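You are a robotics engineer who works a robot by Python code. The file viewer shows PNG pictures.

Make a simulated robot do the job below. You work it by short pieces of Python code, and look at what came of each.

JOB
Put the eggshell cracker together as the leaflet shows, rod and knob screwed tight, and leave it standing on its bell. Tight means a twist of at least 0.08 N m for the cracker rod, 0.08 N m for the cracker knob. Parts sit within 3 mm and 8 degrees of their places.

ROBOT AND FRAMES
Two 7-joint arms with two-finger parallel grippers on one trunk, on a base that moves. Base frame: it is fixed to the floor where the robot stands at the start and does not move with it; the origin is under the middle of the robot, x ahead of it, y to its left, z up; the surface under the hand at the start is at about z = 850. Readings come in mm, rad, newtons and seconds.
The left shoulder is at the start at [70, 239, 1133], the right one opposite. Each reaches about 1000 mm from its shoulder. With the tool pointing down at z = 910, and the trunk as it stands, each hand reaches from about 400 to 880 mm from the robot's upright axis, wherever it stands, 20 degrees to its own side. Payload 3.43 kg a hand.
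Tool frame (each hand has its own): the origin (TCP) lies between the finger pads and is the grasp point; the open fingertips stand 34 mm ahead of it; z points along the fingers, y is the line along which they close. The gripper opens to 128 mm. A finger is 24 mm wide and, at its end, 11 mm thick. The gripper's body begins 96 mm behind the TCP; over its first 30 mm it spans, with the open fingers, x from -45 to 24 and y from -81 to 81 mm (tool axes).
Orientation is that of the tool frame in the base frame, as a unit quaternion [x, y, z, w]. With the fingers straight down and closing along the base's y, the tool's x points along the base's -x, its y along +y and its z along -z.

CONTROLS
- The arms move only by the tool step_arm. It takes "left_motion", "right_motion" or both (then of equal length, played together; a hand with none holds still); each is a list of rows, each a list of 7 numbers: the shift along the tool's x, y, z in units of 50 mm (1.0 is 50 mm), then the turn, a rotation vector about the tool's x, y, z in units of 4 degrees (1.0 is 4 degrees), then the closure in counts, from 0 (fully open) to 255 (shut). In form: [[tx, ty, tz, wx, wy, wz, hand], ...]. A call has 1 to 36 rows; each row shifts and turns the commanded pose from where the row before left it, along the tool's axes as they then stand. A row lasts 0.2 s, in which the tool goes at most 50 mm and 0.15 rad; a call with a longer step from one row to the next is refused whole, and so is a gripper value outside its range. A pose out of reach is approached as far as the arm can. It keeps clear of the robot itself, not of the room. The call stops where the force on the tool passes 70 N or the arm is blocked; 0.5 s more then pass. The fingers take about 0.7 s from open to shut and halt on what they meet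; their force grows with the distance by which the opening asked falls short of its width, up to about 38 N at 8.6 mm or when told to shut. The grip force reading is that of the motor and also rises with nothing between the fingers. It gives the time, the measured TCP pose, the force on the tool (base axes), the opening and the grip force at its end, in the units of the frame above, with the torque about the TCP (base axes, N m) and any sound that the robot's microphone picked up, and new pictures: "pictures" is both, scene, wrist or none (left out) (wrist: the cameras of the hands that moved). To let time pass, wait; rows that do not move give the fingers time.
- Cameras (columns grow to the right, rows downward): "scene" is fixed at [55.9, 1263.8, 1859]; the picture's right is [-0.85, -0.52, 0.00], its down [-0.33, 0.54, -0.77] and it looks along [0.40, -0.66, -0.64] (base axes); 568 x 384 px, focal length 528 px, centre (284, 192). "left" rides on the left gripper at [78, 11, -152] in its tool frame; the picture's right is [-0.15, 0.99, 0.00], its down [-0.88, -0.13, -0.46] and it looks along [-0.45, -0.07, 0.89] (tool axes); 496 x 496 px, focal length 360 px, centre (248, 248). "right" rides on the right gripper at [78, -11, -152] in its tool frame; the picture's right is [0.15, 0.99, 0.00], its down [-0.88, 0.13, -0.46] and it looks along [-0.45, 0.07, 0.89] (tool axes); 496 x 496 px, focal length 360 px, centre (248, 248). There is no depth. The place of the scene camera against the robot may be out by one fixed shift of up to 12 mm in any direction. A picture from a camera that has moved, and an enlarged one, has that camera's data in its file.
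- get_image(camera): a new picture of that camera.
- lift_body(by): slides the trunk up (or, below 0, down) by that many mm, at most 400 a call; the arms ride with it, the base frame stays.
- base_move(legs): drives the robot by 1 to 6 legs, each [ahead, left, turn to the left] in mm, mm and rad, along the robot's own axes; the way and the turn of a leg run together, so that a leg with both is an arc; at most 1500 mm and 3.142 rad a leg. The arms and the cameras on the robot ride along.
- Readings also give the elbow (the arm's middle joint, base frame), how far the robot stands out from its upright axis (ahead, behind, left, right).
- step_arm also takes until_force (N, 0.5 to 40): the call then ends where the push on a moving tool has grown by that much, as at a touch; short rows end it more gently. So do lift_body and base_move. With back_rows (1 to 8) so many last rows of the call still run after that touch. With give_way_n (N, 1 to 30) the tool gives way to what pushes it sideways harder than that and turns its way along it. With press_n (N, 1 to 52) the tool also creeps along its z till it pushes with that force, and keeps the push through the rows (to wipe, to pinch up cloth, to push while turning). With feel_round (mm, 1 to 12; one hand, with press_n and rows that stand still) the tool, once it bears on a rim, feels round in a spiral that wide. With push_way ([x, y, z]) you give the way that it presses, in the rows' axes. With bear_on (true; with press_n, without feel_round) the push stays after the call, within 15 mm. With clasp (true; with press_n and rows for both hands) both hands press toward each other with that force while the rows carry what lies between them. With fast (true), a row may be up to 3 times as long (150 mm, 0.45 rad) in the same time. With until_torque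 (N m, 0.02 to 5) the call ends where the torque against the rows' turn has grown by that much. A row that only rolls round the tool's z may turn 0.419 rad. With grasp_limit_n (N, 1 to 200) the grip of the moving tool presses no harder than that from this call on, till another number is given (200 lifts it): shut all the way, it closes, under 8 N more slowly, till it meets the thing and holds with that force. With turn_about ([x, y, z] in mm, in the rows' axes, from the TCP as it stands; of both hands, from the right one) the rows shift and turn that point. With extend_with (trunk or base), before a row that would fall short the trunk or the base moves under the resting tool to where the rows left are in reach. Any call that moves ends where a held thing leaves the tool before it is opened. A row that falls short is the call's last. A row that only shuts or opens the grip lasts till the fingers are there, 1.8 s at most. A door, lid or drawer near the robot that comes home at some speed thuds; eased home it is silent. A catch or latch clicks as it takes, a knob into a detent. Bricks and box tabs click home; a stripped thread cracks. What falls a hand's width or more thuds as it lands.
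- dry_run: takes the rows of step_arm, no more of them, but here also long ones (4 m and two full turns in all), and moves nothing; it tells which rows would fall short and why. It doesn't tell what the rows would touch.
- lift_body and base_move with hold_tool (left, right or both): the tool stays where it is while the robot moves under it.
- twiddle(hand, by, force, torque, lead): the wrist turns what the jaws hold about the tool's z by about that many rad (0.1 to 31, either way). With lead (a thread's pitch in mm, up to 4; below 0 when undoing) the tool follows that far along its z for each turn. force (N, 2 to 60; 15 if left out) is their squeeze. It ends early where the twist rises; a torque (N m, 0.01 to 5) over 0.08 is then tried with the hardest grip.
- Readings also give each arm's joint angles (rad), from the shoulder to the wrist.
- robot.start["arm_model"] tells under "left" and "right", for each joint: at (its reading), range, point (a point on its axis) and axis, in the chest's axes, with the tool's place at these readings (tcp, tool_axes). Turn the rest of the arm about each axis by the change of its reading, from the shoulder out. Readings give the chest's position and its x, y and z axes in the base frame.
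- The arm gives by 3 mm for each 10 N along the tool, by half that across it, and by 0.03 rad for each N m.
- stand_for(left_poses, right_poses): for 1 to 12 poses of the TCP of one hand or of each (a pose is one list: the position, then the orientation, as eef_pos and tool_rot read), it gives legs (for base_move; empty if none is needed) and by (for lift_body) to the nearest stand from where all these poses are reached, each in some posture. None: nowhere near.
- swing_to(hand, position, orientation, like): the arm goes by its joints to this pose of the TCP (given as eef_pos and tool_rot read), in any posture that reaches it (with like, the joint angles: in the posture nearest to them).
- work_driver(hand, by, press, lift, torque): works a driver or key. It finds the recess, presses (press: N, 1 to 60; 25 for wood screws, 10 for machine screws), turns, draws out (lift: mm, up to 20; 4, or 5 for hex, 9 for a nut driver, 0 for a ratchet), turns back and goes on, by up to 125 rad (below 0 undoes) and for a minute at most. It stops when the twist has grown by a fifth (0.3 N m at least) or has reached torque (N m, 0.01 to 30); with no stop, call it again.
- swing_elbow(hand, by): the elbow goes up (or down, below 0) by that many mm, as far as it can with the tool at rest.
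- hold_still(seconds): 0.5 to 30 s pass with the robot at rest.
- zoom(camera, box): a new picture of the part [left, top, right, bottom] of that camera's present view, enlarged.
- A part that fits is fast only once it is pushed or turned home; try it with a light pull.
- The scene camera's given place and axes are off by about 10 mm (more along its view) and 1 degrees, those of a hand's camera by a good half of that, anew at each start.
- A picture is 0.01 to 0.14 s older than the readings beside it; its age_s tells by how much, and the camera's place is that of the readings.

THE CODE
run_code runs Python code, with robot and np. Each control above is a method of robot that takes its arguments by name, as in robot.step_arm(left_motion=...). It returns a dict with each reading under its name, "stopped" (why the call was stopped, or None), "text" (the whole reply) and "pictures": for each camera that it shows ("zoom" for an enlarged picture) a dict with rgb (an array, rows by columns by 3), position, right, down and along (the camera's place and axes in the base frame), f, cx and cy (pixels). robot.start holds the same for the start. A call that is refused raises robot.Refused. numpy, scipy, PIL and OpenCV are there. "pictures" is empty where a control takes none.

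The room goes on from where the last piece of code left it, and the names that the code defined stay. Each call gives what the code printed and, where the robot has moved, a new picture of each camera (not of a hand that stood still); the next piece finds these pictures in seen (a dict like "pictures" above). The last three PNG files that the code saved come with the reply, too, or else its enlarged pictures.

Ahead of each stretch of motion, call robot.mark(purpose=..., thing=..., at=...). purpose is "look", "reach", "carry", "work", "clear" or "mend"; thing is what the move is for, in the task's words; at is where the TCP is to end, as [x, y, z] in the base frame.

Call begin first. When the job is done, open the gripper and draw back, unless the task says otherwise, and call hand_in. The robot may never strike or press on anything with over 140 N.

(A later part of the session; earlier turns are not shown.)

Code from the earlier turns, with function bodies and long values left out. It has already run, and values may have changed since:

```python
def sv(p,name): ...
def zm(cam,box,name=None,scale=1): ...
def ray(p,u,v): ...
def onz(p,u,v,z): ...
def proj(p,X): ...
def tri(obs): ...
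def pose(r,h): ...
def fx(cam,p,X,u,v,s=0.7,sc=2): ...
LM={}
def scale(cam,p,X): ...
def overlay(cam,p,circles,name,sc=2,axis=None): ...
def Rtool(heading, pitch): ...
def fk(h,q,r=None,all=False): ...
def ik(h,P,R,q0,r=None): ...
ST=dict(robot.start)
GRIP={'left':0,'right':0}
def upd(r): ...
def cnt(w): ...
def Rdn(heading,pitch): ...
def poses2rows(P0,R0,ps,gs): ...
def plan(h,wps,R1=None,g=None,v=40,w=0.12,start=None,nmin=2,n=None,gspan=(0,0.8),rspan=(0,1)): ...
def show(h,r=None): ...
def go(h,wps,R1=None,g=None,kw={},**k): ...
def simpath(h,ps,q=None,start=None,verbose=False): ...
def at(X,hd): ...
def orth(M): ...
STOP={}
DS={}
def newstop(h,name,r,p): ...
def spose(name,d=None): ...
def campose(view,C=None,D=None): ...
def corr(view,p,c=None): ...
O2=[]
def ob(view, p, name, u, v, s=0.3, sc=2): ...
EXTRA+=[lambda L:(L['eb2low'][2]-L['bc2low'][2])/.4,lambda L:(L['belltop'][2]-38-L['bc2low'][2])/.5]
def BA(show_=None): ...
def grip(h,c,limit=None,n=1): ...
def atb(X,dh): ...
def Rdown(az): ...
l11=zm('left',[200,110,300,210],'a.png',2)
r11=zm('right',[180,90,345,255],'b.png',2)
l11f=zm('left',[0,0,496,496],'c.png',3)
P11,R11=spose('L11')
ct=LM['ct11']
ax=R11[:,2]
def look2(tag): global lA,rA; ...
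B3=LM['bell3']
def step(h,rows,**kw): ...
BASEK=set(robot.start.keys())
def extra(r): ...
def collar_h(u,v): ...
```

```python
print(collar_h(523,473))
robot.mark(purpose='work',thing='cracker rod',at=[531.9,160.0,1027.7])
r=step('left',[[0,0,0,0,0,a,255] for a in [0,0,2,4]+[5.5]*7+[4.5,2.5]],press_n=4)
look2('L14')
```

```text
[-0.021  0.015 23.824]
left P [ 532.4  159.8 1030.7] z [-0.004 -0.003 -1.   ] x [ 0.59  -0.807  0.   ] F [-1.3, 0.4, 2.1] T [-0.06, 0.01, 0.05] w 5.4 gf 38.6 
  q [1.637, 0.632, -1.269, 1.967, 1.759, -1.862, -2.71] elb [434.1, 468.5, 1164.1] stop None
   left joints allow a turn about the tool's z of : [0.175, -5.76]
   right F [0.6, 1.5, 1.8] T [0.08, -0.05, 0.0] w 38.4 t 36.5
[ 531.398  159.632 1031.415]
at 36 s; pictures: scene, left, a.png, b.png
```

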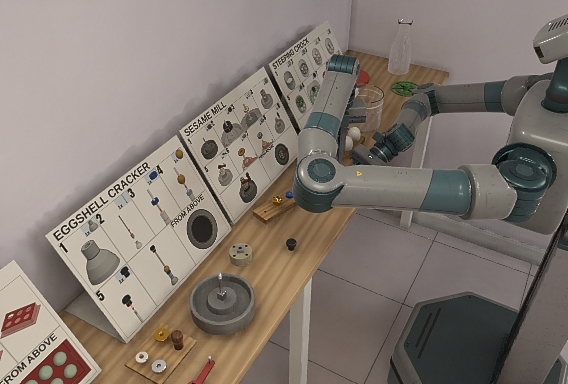

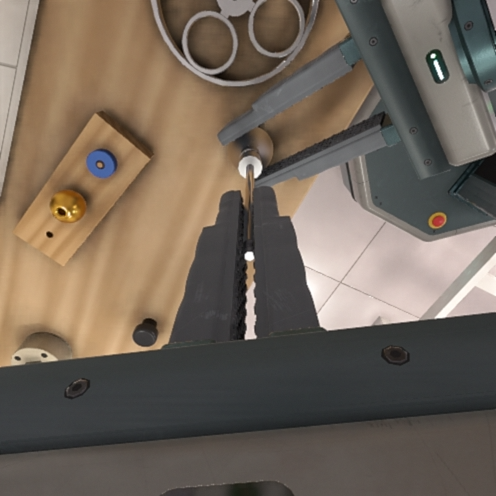

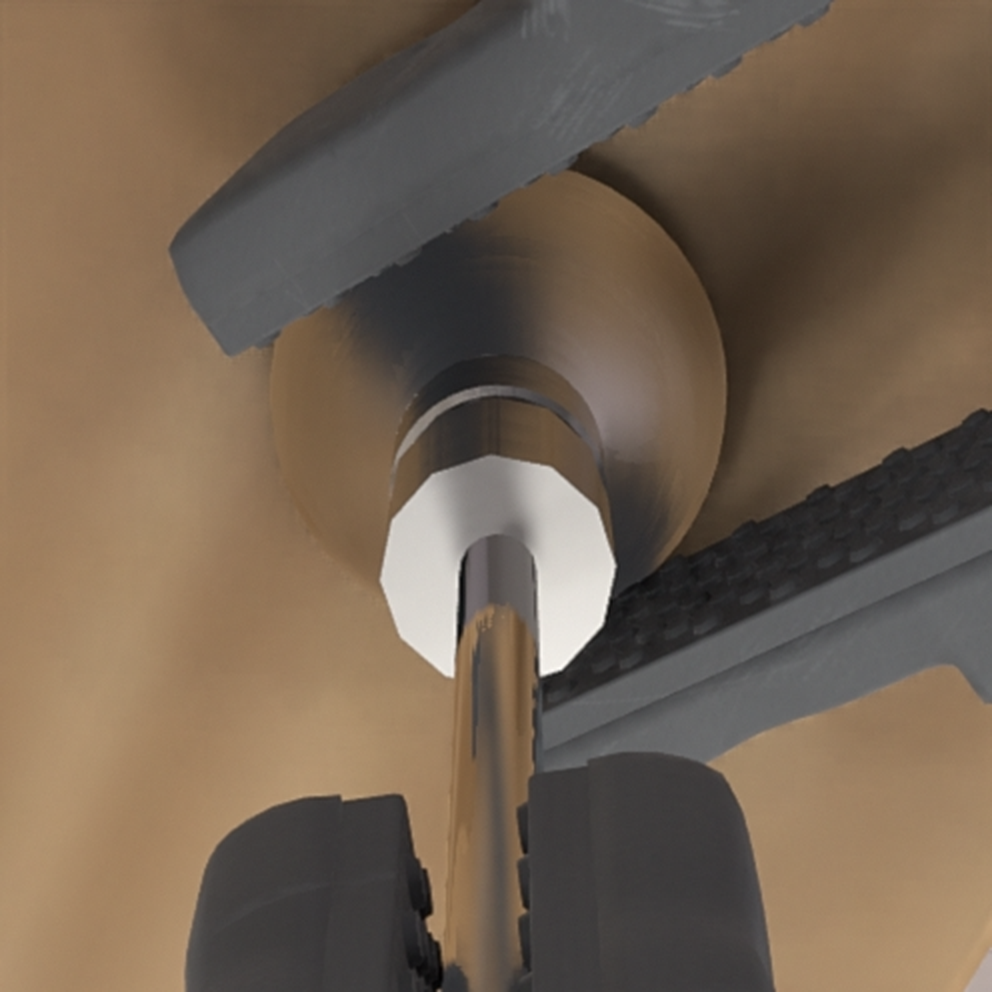

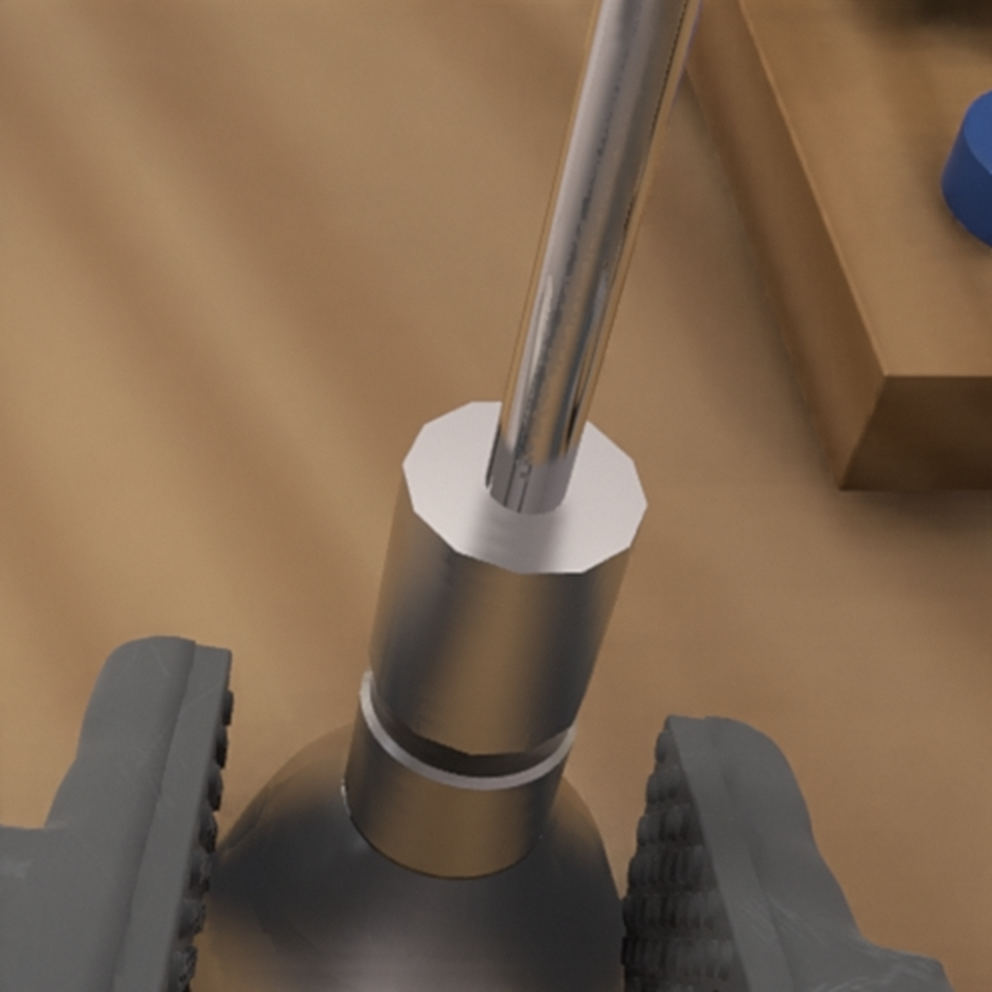

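```python
r=upd(robot.twiddle(hand='left',by=24,force=38,torque=0.12,lead=1.0));print(r['text'])
look2('L15')
```

```text
clock: 90.5
left_eef_pos: [532.1, 158.6, 1028.3]
left_tool_rot: [0.991, -0.131, -0.001, 0.0]
left_wrist_force: [0.3, 0.2, -0.1]
left_mean force: [-0.45, 0.24, 0.15]
left_ft_torque: [-0.04, 0.0, 0.01]
left_gripper_width: 12.2
left_grasp_force: 0.0
left_joint angles: [1.496, 0.579, -1.075, 1.967, 1.695, -2.014, -2.005]
left_elbow: [444.1, 446.2, 1118.1]
right_eef_pos: [521.7, 141.4, 880.0]
right_tool_rot: [0.734, 0.441, 0.443, -0.266]
right_wrist_force: [-0.6, 0.6, 4.9]
right_mean force: [0.61, 0.62, 4.25]
right_ft_torque: [0.09, -0.06, 0.06]
right_gripper_width: 37.5
right_grasp_force: 20.7
right_joint angles: [1.098, 0.407, -1.464, 2.166, -2.71, 0.883, 0.833]
right_elbow: [430.1, -381.3, 949.3]
trunk travel left (down, up): [-612.0, 328.0]
robot x, y, heading: [0.0, 2.2, -0.0]
stands out: [628.0, 299.0, 532.0, 444.0]
chest position: [4.1, 0.8, 1132.3]
chest axes: [[1.0, 0.0, -0.0039], [0.0, 1.0, -0.0004], [0.0039, 0.0004, 1.0]]
fingers rolled: 21.118
strokes: 9
stopped: it turns too hard, or the strokes slip, at about 0.11 N m
[ 532.075  158.607 1028.445]
at 91 s; pictures: scene, left, a.png, b.png
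```

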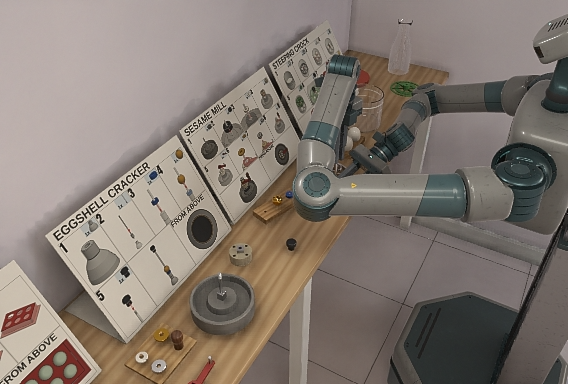

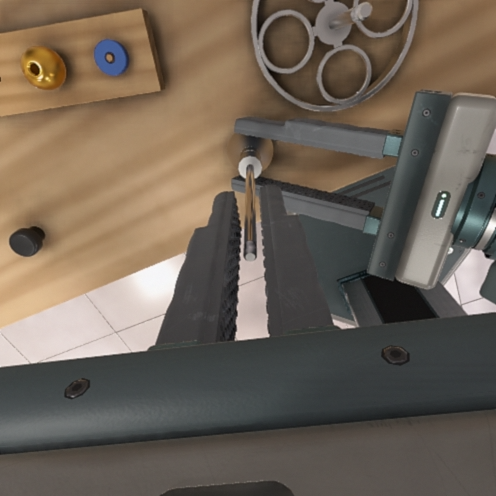

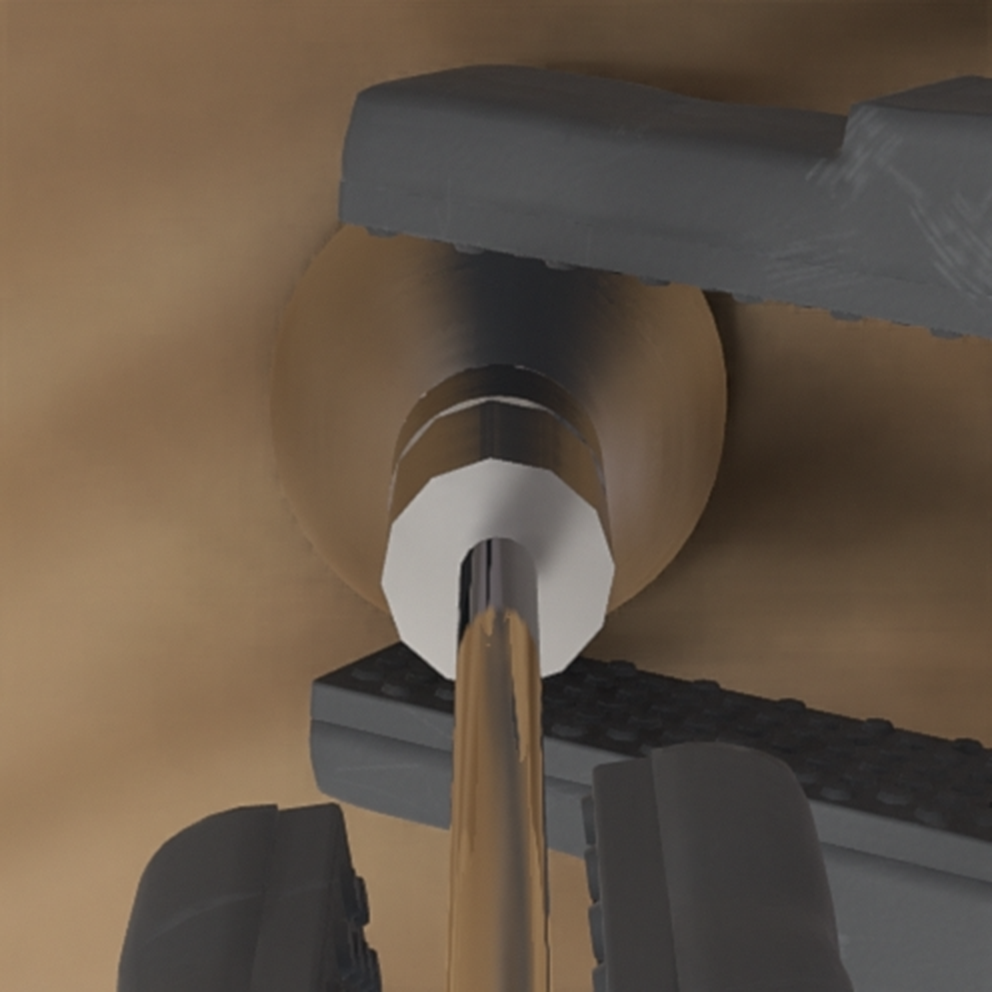

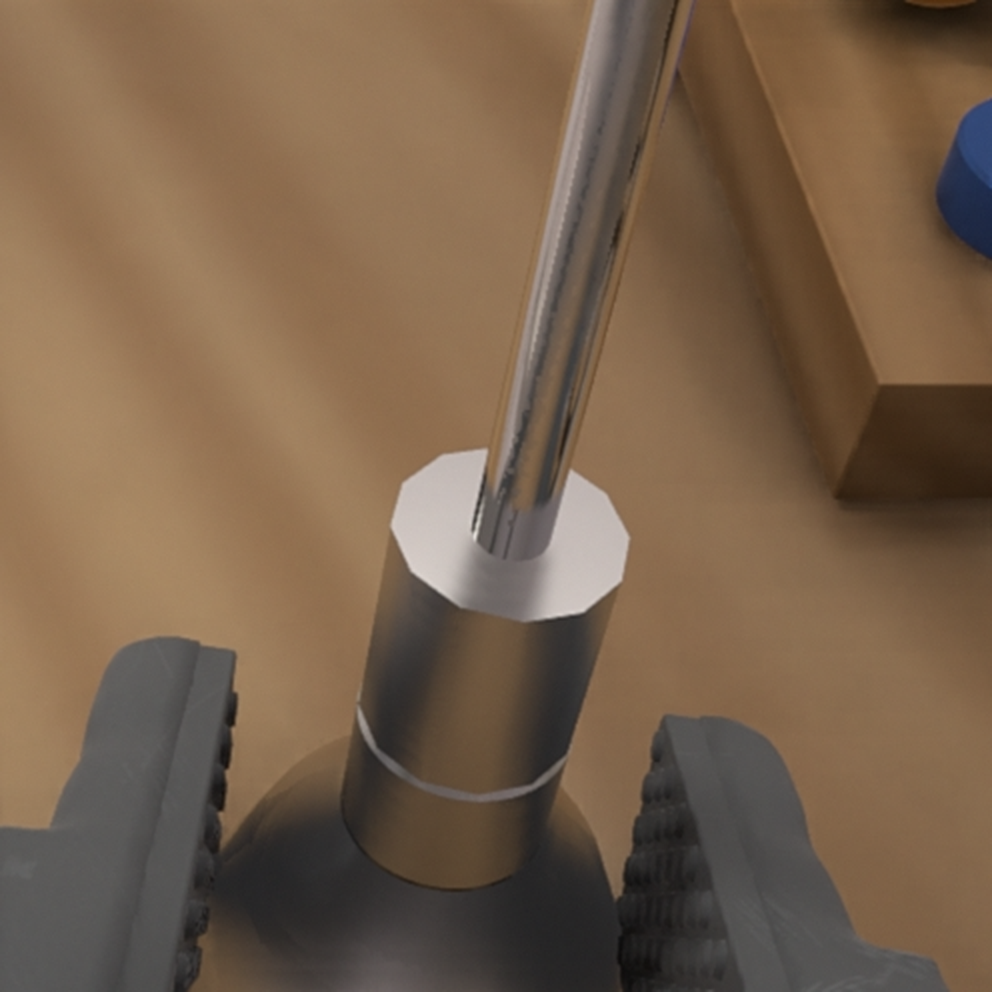

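```python
l15c=lA
l15=zm('left',[200,190,300,290],'a.png',2)
l15f=zm('left',[0,0,280,280],'b.png',2)
print(newstop('right','R15',ST,rA)[0]);r15=rA
s15=zm('scene',[305,125,385,190],'c.png',2)
```

```text
[521.687 141.092 880.333]
at 91 s; pictures: a.png, b.png, c.png
```

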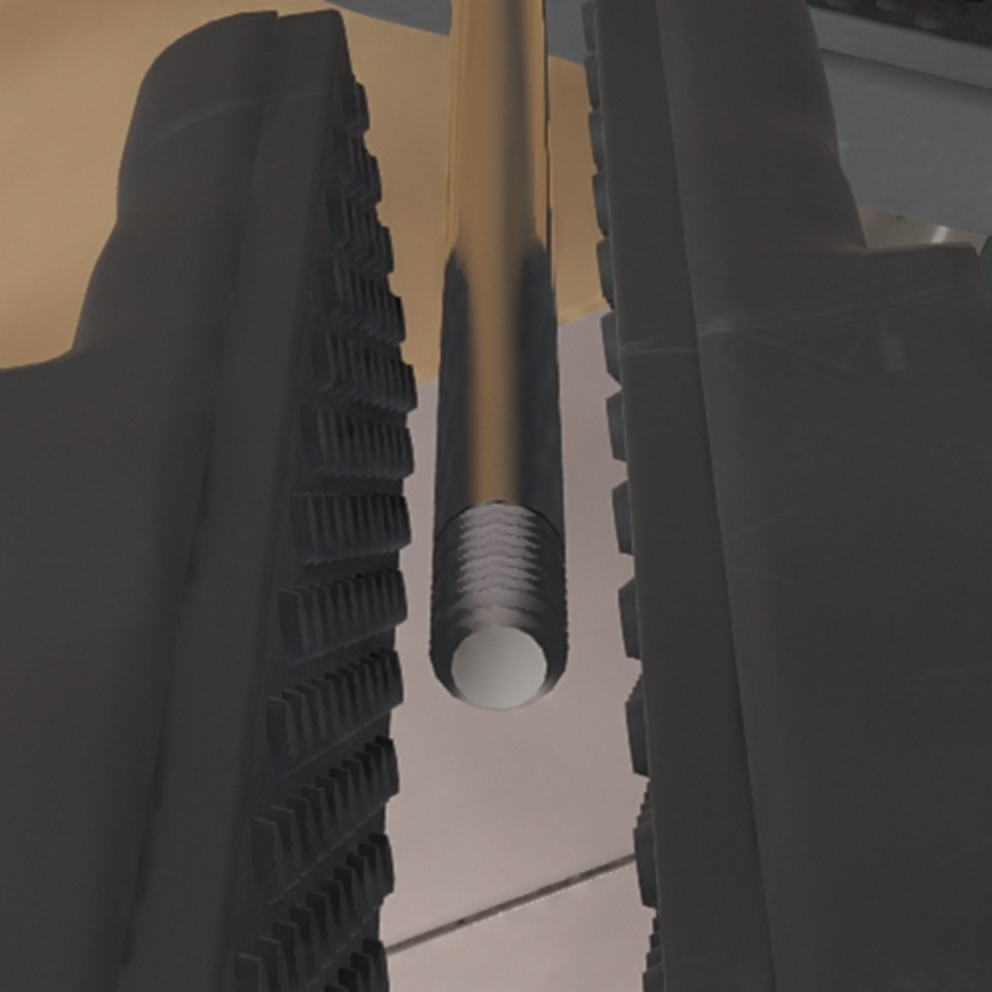

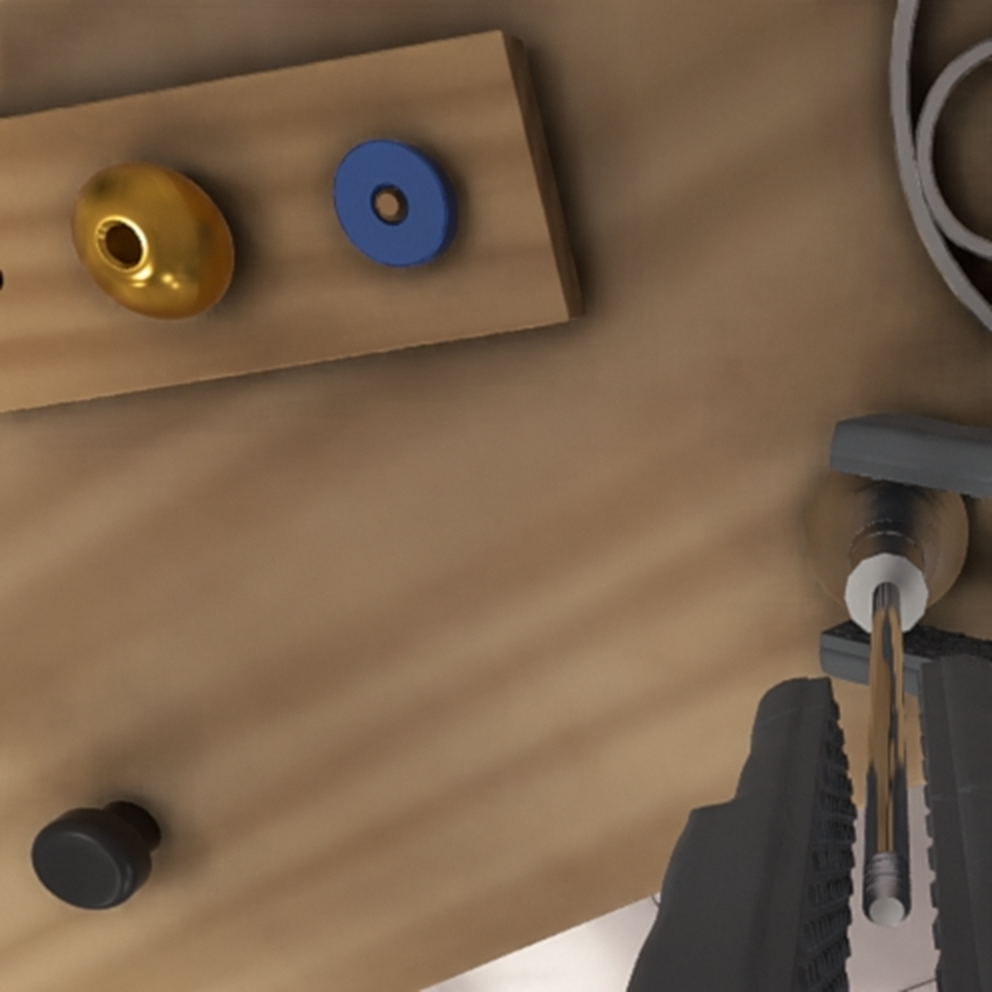

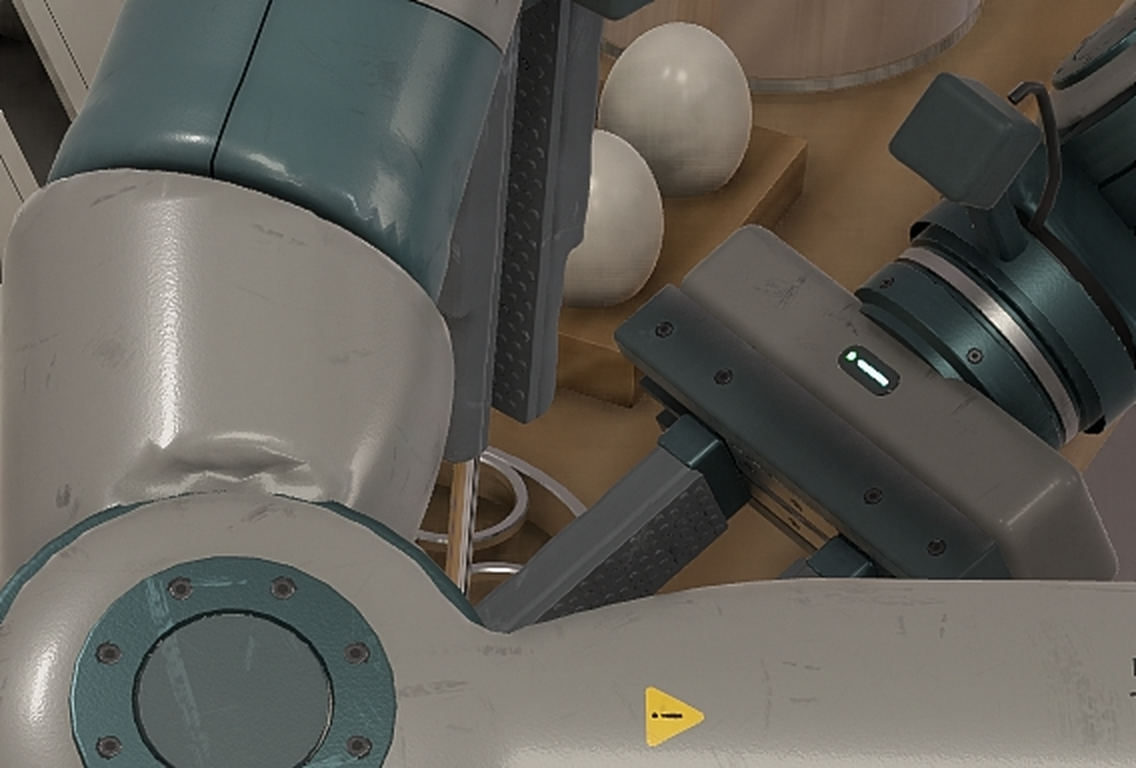

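```python
ob('L15',l15,'tipA',499,667,.15);ob('L15',l15c,'ctA',498,577,.15);ob('R15',r15,'ctA',510,534,.2)
ob('R15',r15,'bc2',879,384);ob('R15',r15,'bc2low',834,499)
for n,uv in dict(ringtop=(390,204),balltop=(121,244),bc2=(570,321),bc3=(501,30),knobtop=(79,868)).items(): ob('L15',l15f,n,*uv,s=.35)
ob('L15',l15c,('R15',np.array([12,-18.75,34.])),312,681,.4);ob('L15',l15c,('R15',np.array([12,18.75,34.])),339,221,.4)
LM['tipA']=np.array([532,160,1046.5])
EXTRA+=[lambda L:(L['tipA'][2]-L['ctA'][2]-(L['rodtip'][2]-L['collar_top'][2]))/.1,lambda L:(L['tipA'][0]-L['ctA'][0])/.4,lambda L:(L['tipA'][1]-L['ctA'][1])/.4]
BA(['bell3','tipA','ctA','balltop','ballc','ringtop','knobtop','bc2'])
P15,R15=spose('L15');print(R15.T@(LM['tipA']-P15),R15.T@(LM['ctA']-P15))
rg=LM['ringtop'];wps=[P15+R15[:,0]*35,[620,190,1010],[rg[0],rg[1],930]]
GRIP['left']=cnt(24)
rows=plan('left',wps,Rdown(0),cnt(38),start=(P15,R15),v=30,rspan=(.2,.9),gspan=(0,.4));print(len(rows),robot.dry_run(left_motion=rows)['text'])
robot.mark(purpose='reach',thing='blue ring',at=[rg[0],rg[1],901.5])
r=step('left',rows)
l16=zm('left',[130,120,370,360],'a.png',2);print(newstop('left','L16',ST,l16)[0])
r16=zm('right',[270,0,450,180],'b.png',2)
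s16=zm('scene',[268,135,348,210],'c.png',2)
```

```text
left [0.4 4.4 4.2] [-0.56 -0.29 -0.06]
right [-4.1 -1.6  1.7] [-0.19  0.45 -0.33]
scene [-2.7 -5.8 12. ] [-0.03  1.08  0.74]
L13 [ 0. -0. -0.] [ 0. -0. -0.] [ 532.4  159.7 1031.4]
L14 [0. 0. 0.] [-0. -0.  0.] [ 531.4  159.6 1031.4]
L15 [0.3 0.3 0.6] [ 0.002 -0.     0.002] [ 532.4  158.9 1029. ]
R15 [-0.  -0.3  0. ] [-0.     0.    -0.001] [521.7 140.8 880.4]
bell3 [531.8 160.  887.8]
tipA [ 531.4  159.4 1046.5]
ctA [531.5 159.3 907.8]
balltop [654.8 273.8 893.8]
ballc [654.9 273.6 880.2]
ringtop [641.7 225.6 875.6]
knobtop [541.6 392.7 874.9]
bc2 [607.4 204.3 866.5]
rms 0.6
  res scene ('R2', array([12. , 29.4, 34. ])) [2.3 0.9]
  res R4 ('R4', array([12. , -8.4, 34. ])) [2.4 0.1]
  res L9 balltop [-0.2  2.2]
  res L11 ('R11', array([ 12.  , -19.35,  34.  ])) [0.6 2.5]
  res L15 ('R15', array([12.  , 18.75, 34.  ])) [-0.1  2.6]
[ -1.12   -0.181 -17.519] [ -0.629  -0.065 121.196]
9 every row is in reach
left P [640.1 223.8 931.3] z [-0.004  0.    -1.   ] x [ 1.    -0.002 -0.004] F [-0.7, -0.4, -0.3] T [0.01, -0.01, 0.02] w 38.1 gf 0.0 
  q [1.599, 0.679, -1.508, 1.656, 1.6, -1.651, -2.164] elb [423.4, 481.2, 1139.9] stop None
   left joints allow a turn about the tool's z of : [0.698, -5.061]
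   right F [0.7, 0.7, 4.5] T [0.12, -0.01, -0.02] w 37.5 t 92.7
[640.245 223.218 930.838]
at 93 s; pictures: scene, left, a.png, b.png, c.png
```

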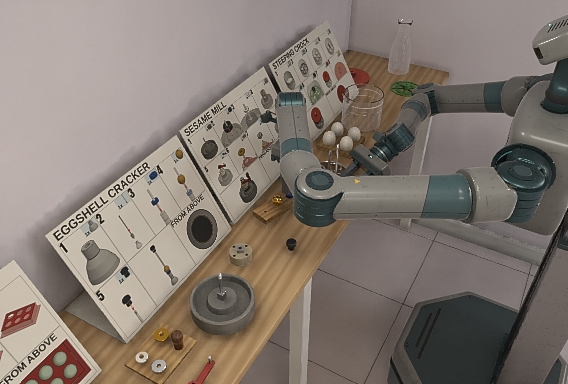

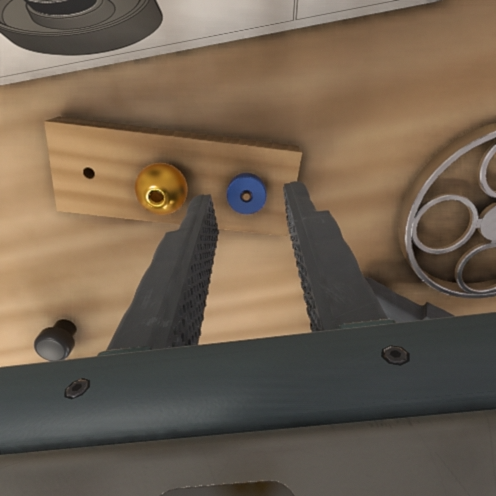

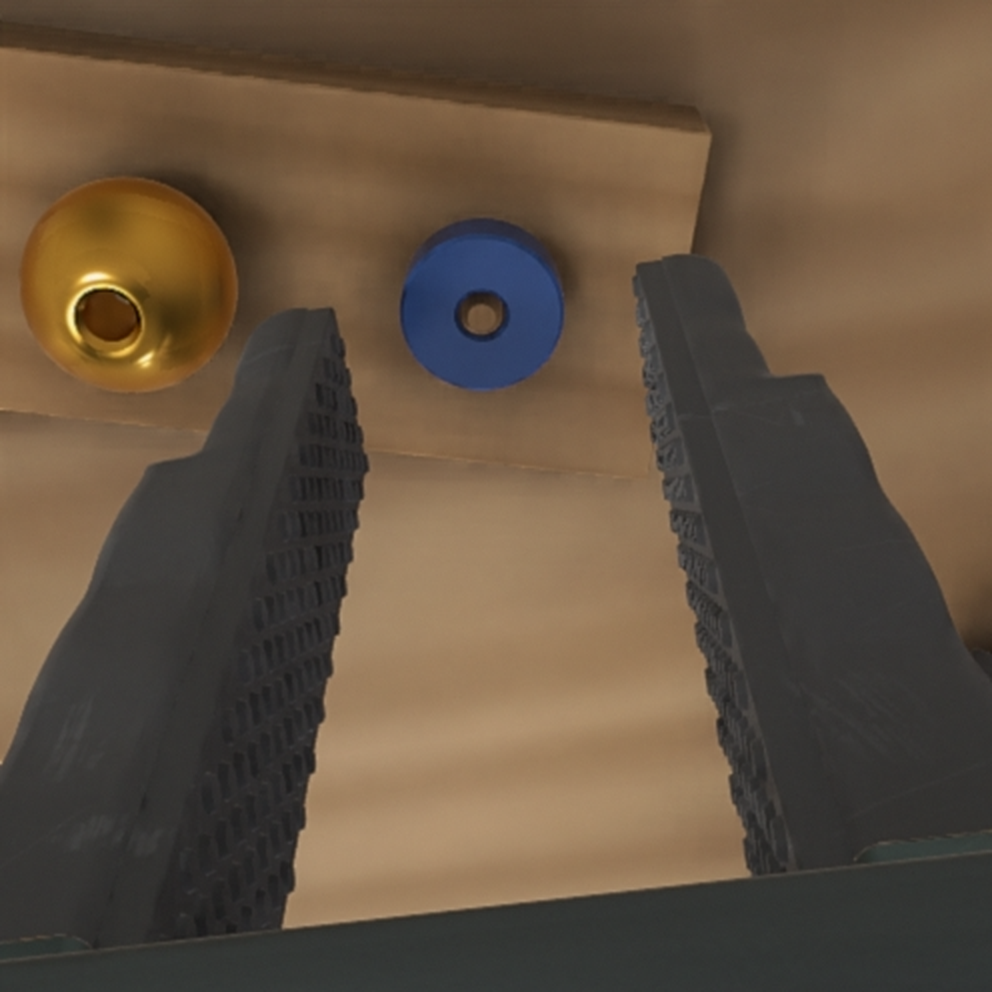

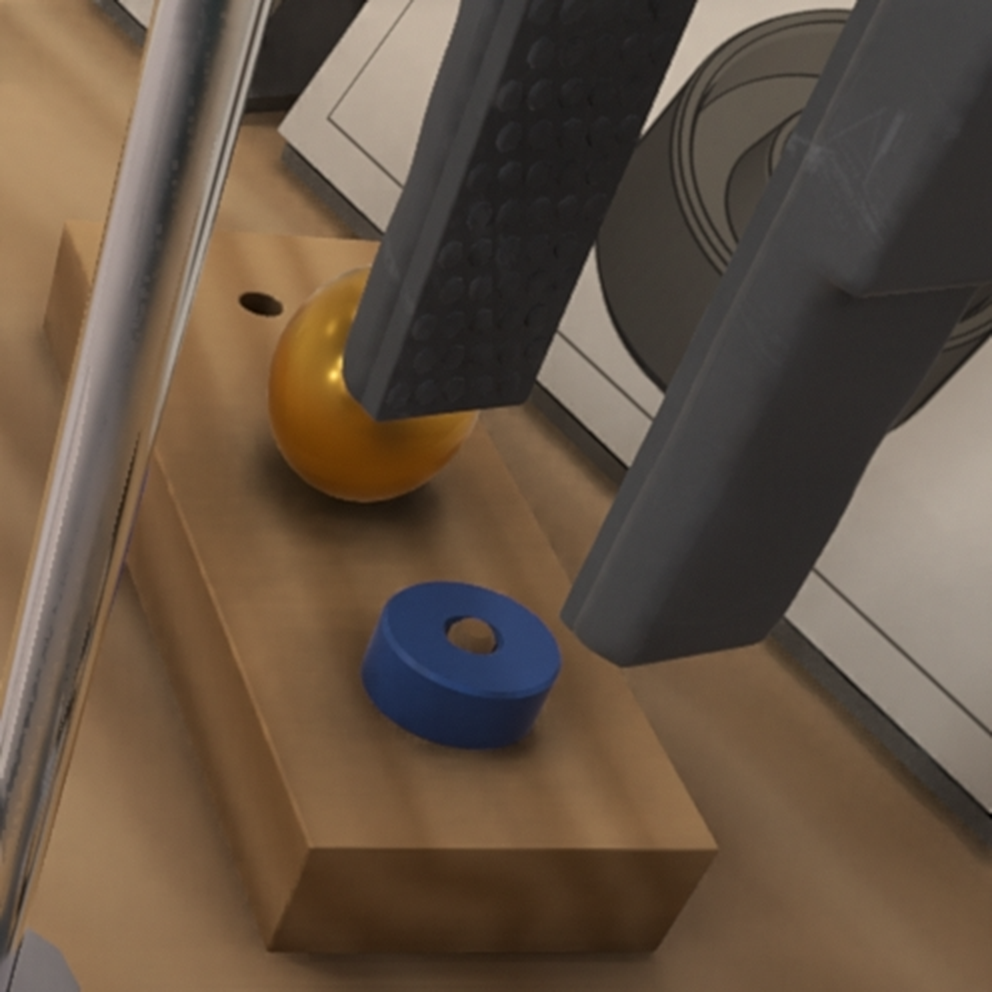

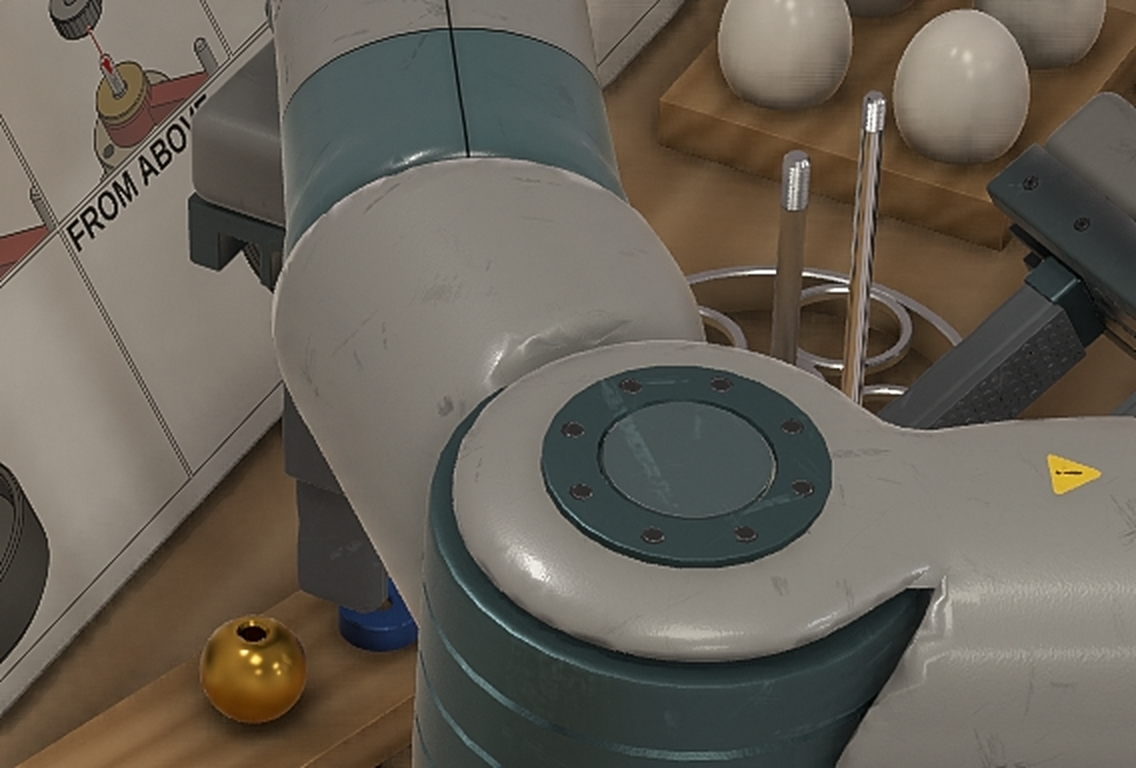

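```python
for n in ('L12','L13','L14'): STOP.pop(n);DS.pop(n)
for n,uv in dict(ringtop=(481,315),balltop=(107,319),ballc=(129,285),bc3=(712,133)).items(): ob('L16',l16,n,*uv,s=.25)
ob('L16',seen['left'],'bc4',46,121,.7,1);ob('L16',seen['left'],'bc1',56,211,.7,1)
for n,uv in dict(ringtop=(471,635),bc2=(310,847),bc3=(719,849),bc1=(65,222),lf1=(329,119)).items(): ob('R15',r16,n,*uv,s=.3)
ob('R15',r16,('L16',np.array([-12,-19.05,34.])),377,421,.4);ob('R15',r16,('L16',np.array([12,-19.05,34.])),526,404,.4)
ob('scene',s16,'tipA',875,96)
BA(['tipA','ctA','balltop','ballc','ringtop','knobtop','bc2'])
P16,R16=spose('L16');rg=LM['ringtop'];print(R16.T@(rg-P16))
T=np.array([rg[0],rg[1],LM['bc2'][2]+35.5])
r=go('left',[T+[0,0,12],T],Rdown(0),cnt(33),start=(P16,R16),nmin=4,gspan=(0,.3))
l17=zm('left',[170,140,330,300],'a.png',2);print(newstop('left','L17',ST,l17)[0],T)
r17=zm('right',[270,0,450,180],'b.png',2)
```

```text
left [0.5 4.5 4. ] [-0.54 -0.33 -0.07]
right [-4.1 -1.7  1.6] [-0.2   0.43 -0.34]
scene [-3.2 -4.6 14.4] [0.03 1.11 0.76]
R11 [-0.  -0.1  0.4] [0. 0. 0.] [521.4 140.8 879.1]
L15 [-0.   0.2  0.5] [ 0.002 -0.     0.002] [ 532.   158.8 1029. ]
R15 [-0.2 -0.5  0.3] [-0.  0.  0.] [521.5 140.6 880.6]
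L16 [ 0.6  0.2 -0.6] [ 0.    -0.     0.001] [640.8 223.4 930.3]
tipA [ 531.2  159.1 1046.9]
ctA [531.3 159.1 908.1]
balltop [654.6 273.6 894.1]
ballc [654.7 273.6 880.5]
ringtop [641.5 225.6 876. ]
knobtop [541.5 392.4 875.3]
bc2 [607.2 204.2 866.8]
rms 0.64
  res scene ('R2', array([12. , 29.4, 34. ])) [2.2 1. ]
  res R4 ('R4', array([12. , -8.4, 34. ])) [2.5 0.1]
  res L9 balltop [-0.4  2.2]
  res L11 ('R11', array([ 12.  , -19.35,  34.  ])) [0.7 2.4]
  res L15 ('R15', array([12.  , 18.75, 34.  ])) [0.  2.6]
  res L16 bc4 [-3.5  0.3]
  res R15 ('L16', array([ 12.  , -19.05,  34.  ])) [ 2.2 -0.6]
[ 0.888 -2.115 54.288]
left P [641.  225.8 903.4] z [ 0.     0.006 -1.   ] x [ 1.    -0.002 -0.   ] F [0.2, -1.1, 0.0] T [0.0, 0.0, 0.01] w 33.2 gf 0.1 
  q [1.559, 0.688, -1.518, 1.669, 1.56, -1.618, -2.162] elb [421.5, 484.4, 1128.4] stop None
[640.337 226.044 902.994] [641.465 225.597 902.348]
at 94 s; pictures: scene, left, a.png, b.png
```

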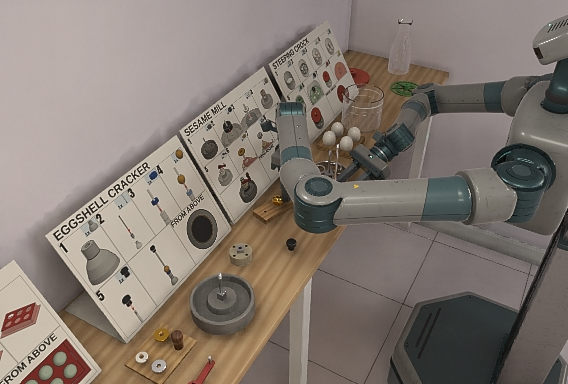

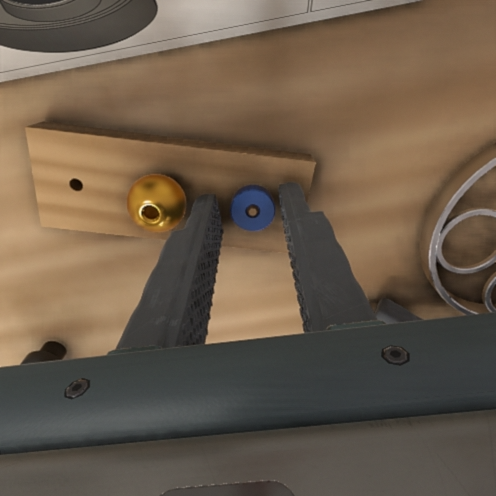

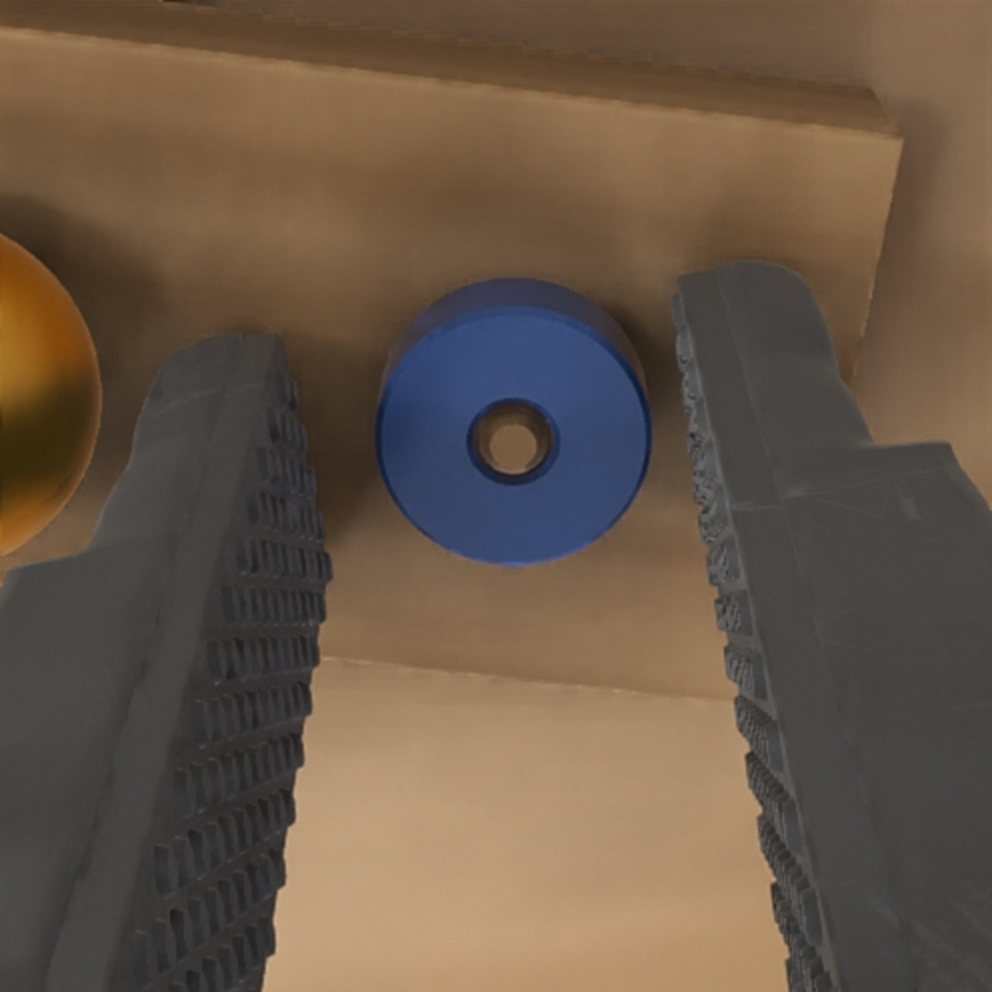

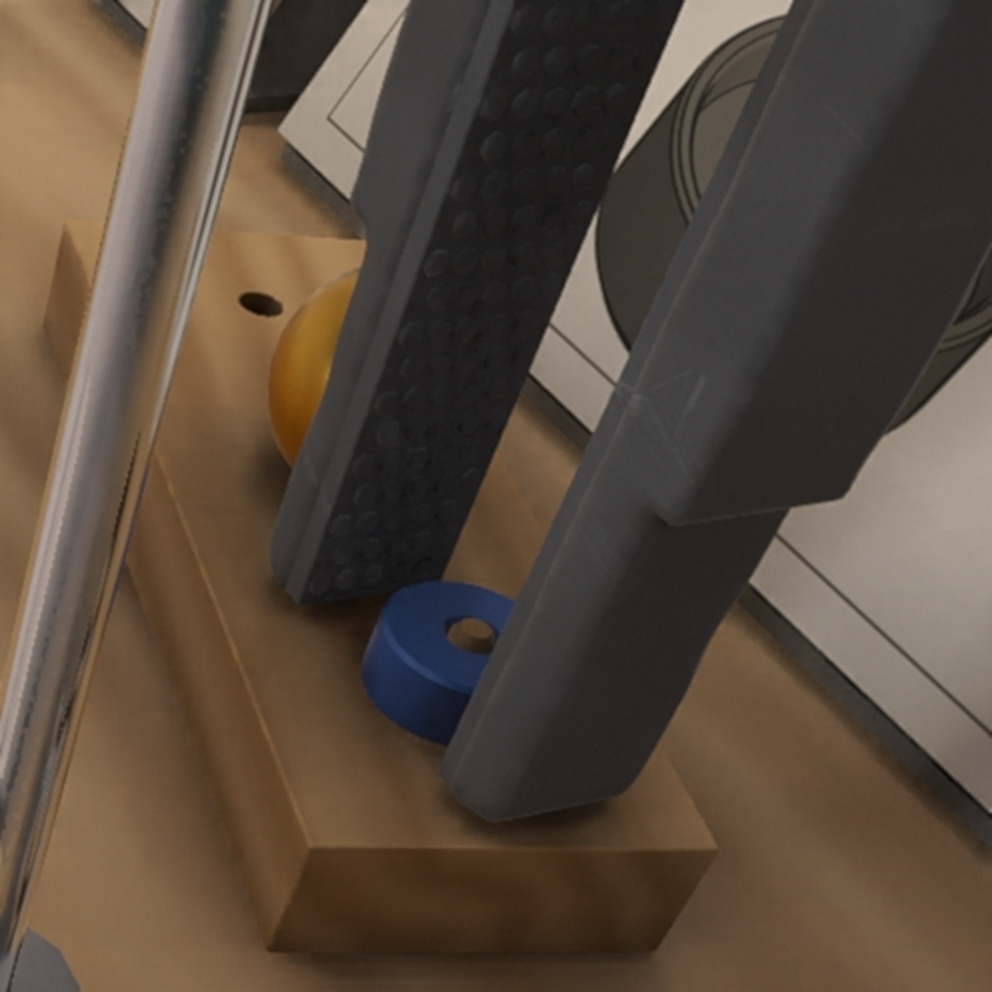

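```python
O2[:]=[o for o in O2 if not(o[0]=='L16' and isinstance(o[1],str) and o[1]=='bc4')]
ob('L17',l17,'ringtop',513,441,.15);ob('L17',l17,'bc3',903,139)
ob('R15',r17,('L17',np.array([-12,-16.6,34.])),299,605,.4)
BA(['tipA','ctA','ringtop'])
P17,R17=spose('L17');e=R17.T@(LM['ringtop']-P17);print(e)
r=step('left',[[e[0]/50,e[1]/50,0,0,0,0,cnt(29)],[0,0,0,0,0,0,255]],grasp_limit_n=22)
Pq=P17+R17@[e[0],e[1],0];tip=LM['tipA']
if 20<ST['left_gripper_width']<25:
    robot.mark(purpose='carry',thing='blue ring',at=[tip[0],tip[1],956.0])
    r=go('left',[Pq+[0,0,25],Pq+[-10,-6,120],[575,186,1115],tip+[0,0,80]],Rdown(35),start=(Pq,R17),v=32,rspan=(.15,.9))
l18=zm('left',[190,125,310,245],'a.png',2);print(newstop('left','L18',ST,l18))
s18=zm('scene',[305,110,365,170],'b.png',2)
l18f=zm('left',[0,0,280,280],'c.png',2)
```

```text
left [0.4 4.4 4. ] [-0.56 -0.3  -0.05]
right [-4.1 -1.6  1.6] [-0.19  0.44 -0.34]
scene [-3.1 -4.7 13.9] [0.02 1.1  0.77]
L15 [0.1 0.1 0.5] [ 0.002 -0.     0.002] [ 532.1  158.7 1029. ]
R15 [-0.2 -0.5  0.2] [-0.  0.  0.] [521.5 140.6 880.5]
L16 [ 0.6  0.2 -0.8] [-0. -0.  0.] [640.9 223.4 930.1]
L17 [-0.   0.8  0.8] [ 0. -0.  0.] [640.3 226.9 903.8]
tipA [ 531.3  159.1 1046.8]
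ctA [531.4 159.1 908. ]
ringtop [641.6 225.5 875.8]
rms 0.62
  res scene ('R2', array([12. , 29.4, 34. ])) [2.2 1. ]
  res R4 ('R4', array([12. , -8.4, 34. ])) [2.4 0.1]
  res L9 balltop [-0.4  2.3]
  res L11 ('R11', array([ 12.  , -19.35,  34.  ])) [0.7 2.4]
  res L15 ('R15', array([12.  , 18.75, 34.  ])) [0.  2.6]
  res R15 ('L16', array([ 12.  , -19.05,  34.  ])) [ 2.1 -0.4]
[ 1.28   1.492 27.985]
left P [642.4 226.8 901.9] z [ 0.002 -0.002 -1.   ] x [1.    0.    0.002] F [-0.5, -0.1, 0.4] T [0.02, -0.01, 0.02] w 22.2 gf 22.3 
  q [1.557, 0.686, -1.515, 1.662, 1.56, -1.614, -2.169] elb [420.8, 484.6, 1129.6] stop None
   left joints allow a turn about the tool's z of : [0.698, -5.061]
   right F [-0.5, -0.1, 3.3] T [0.08, -0.02, 0.02] w 37.5 t 95.1
left P [ 530.1  160.3 1124.6] z [ 0.002 -0.008 -1.   ] x [ 0.817  0.576 -0.002] F [0.2, 0.2, -0.2] T [-0.01, 0.0, 0.0] w 22.2 gf 22.4 
  q [2.018, 0.634, -1.539, 1.857, 2.0, -1.738, -1.262] elb [397.0, 467.7, 1291.3] stop None
(array([ 529.751,  159.997, 1124.637]), array([[ 0.817,  0.577,  0.002],
       [ 0.577, -0.817, -0.007],
       [-0.002,  0.007, -1.   ]]))
at 98 s; pictures: scene, left, a.png, b.png, c.png
```

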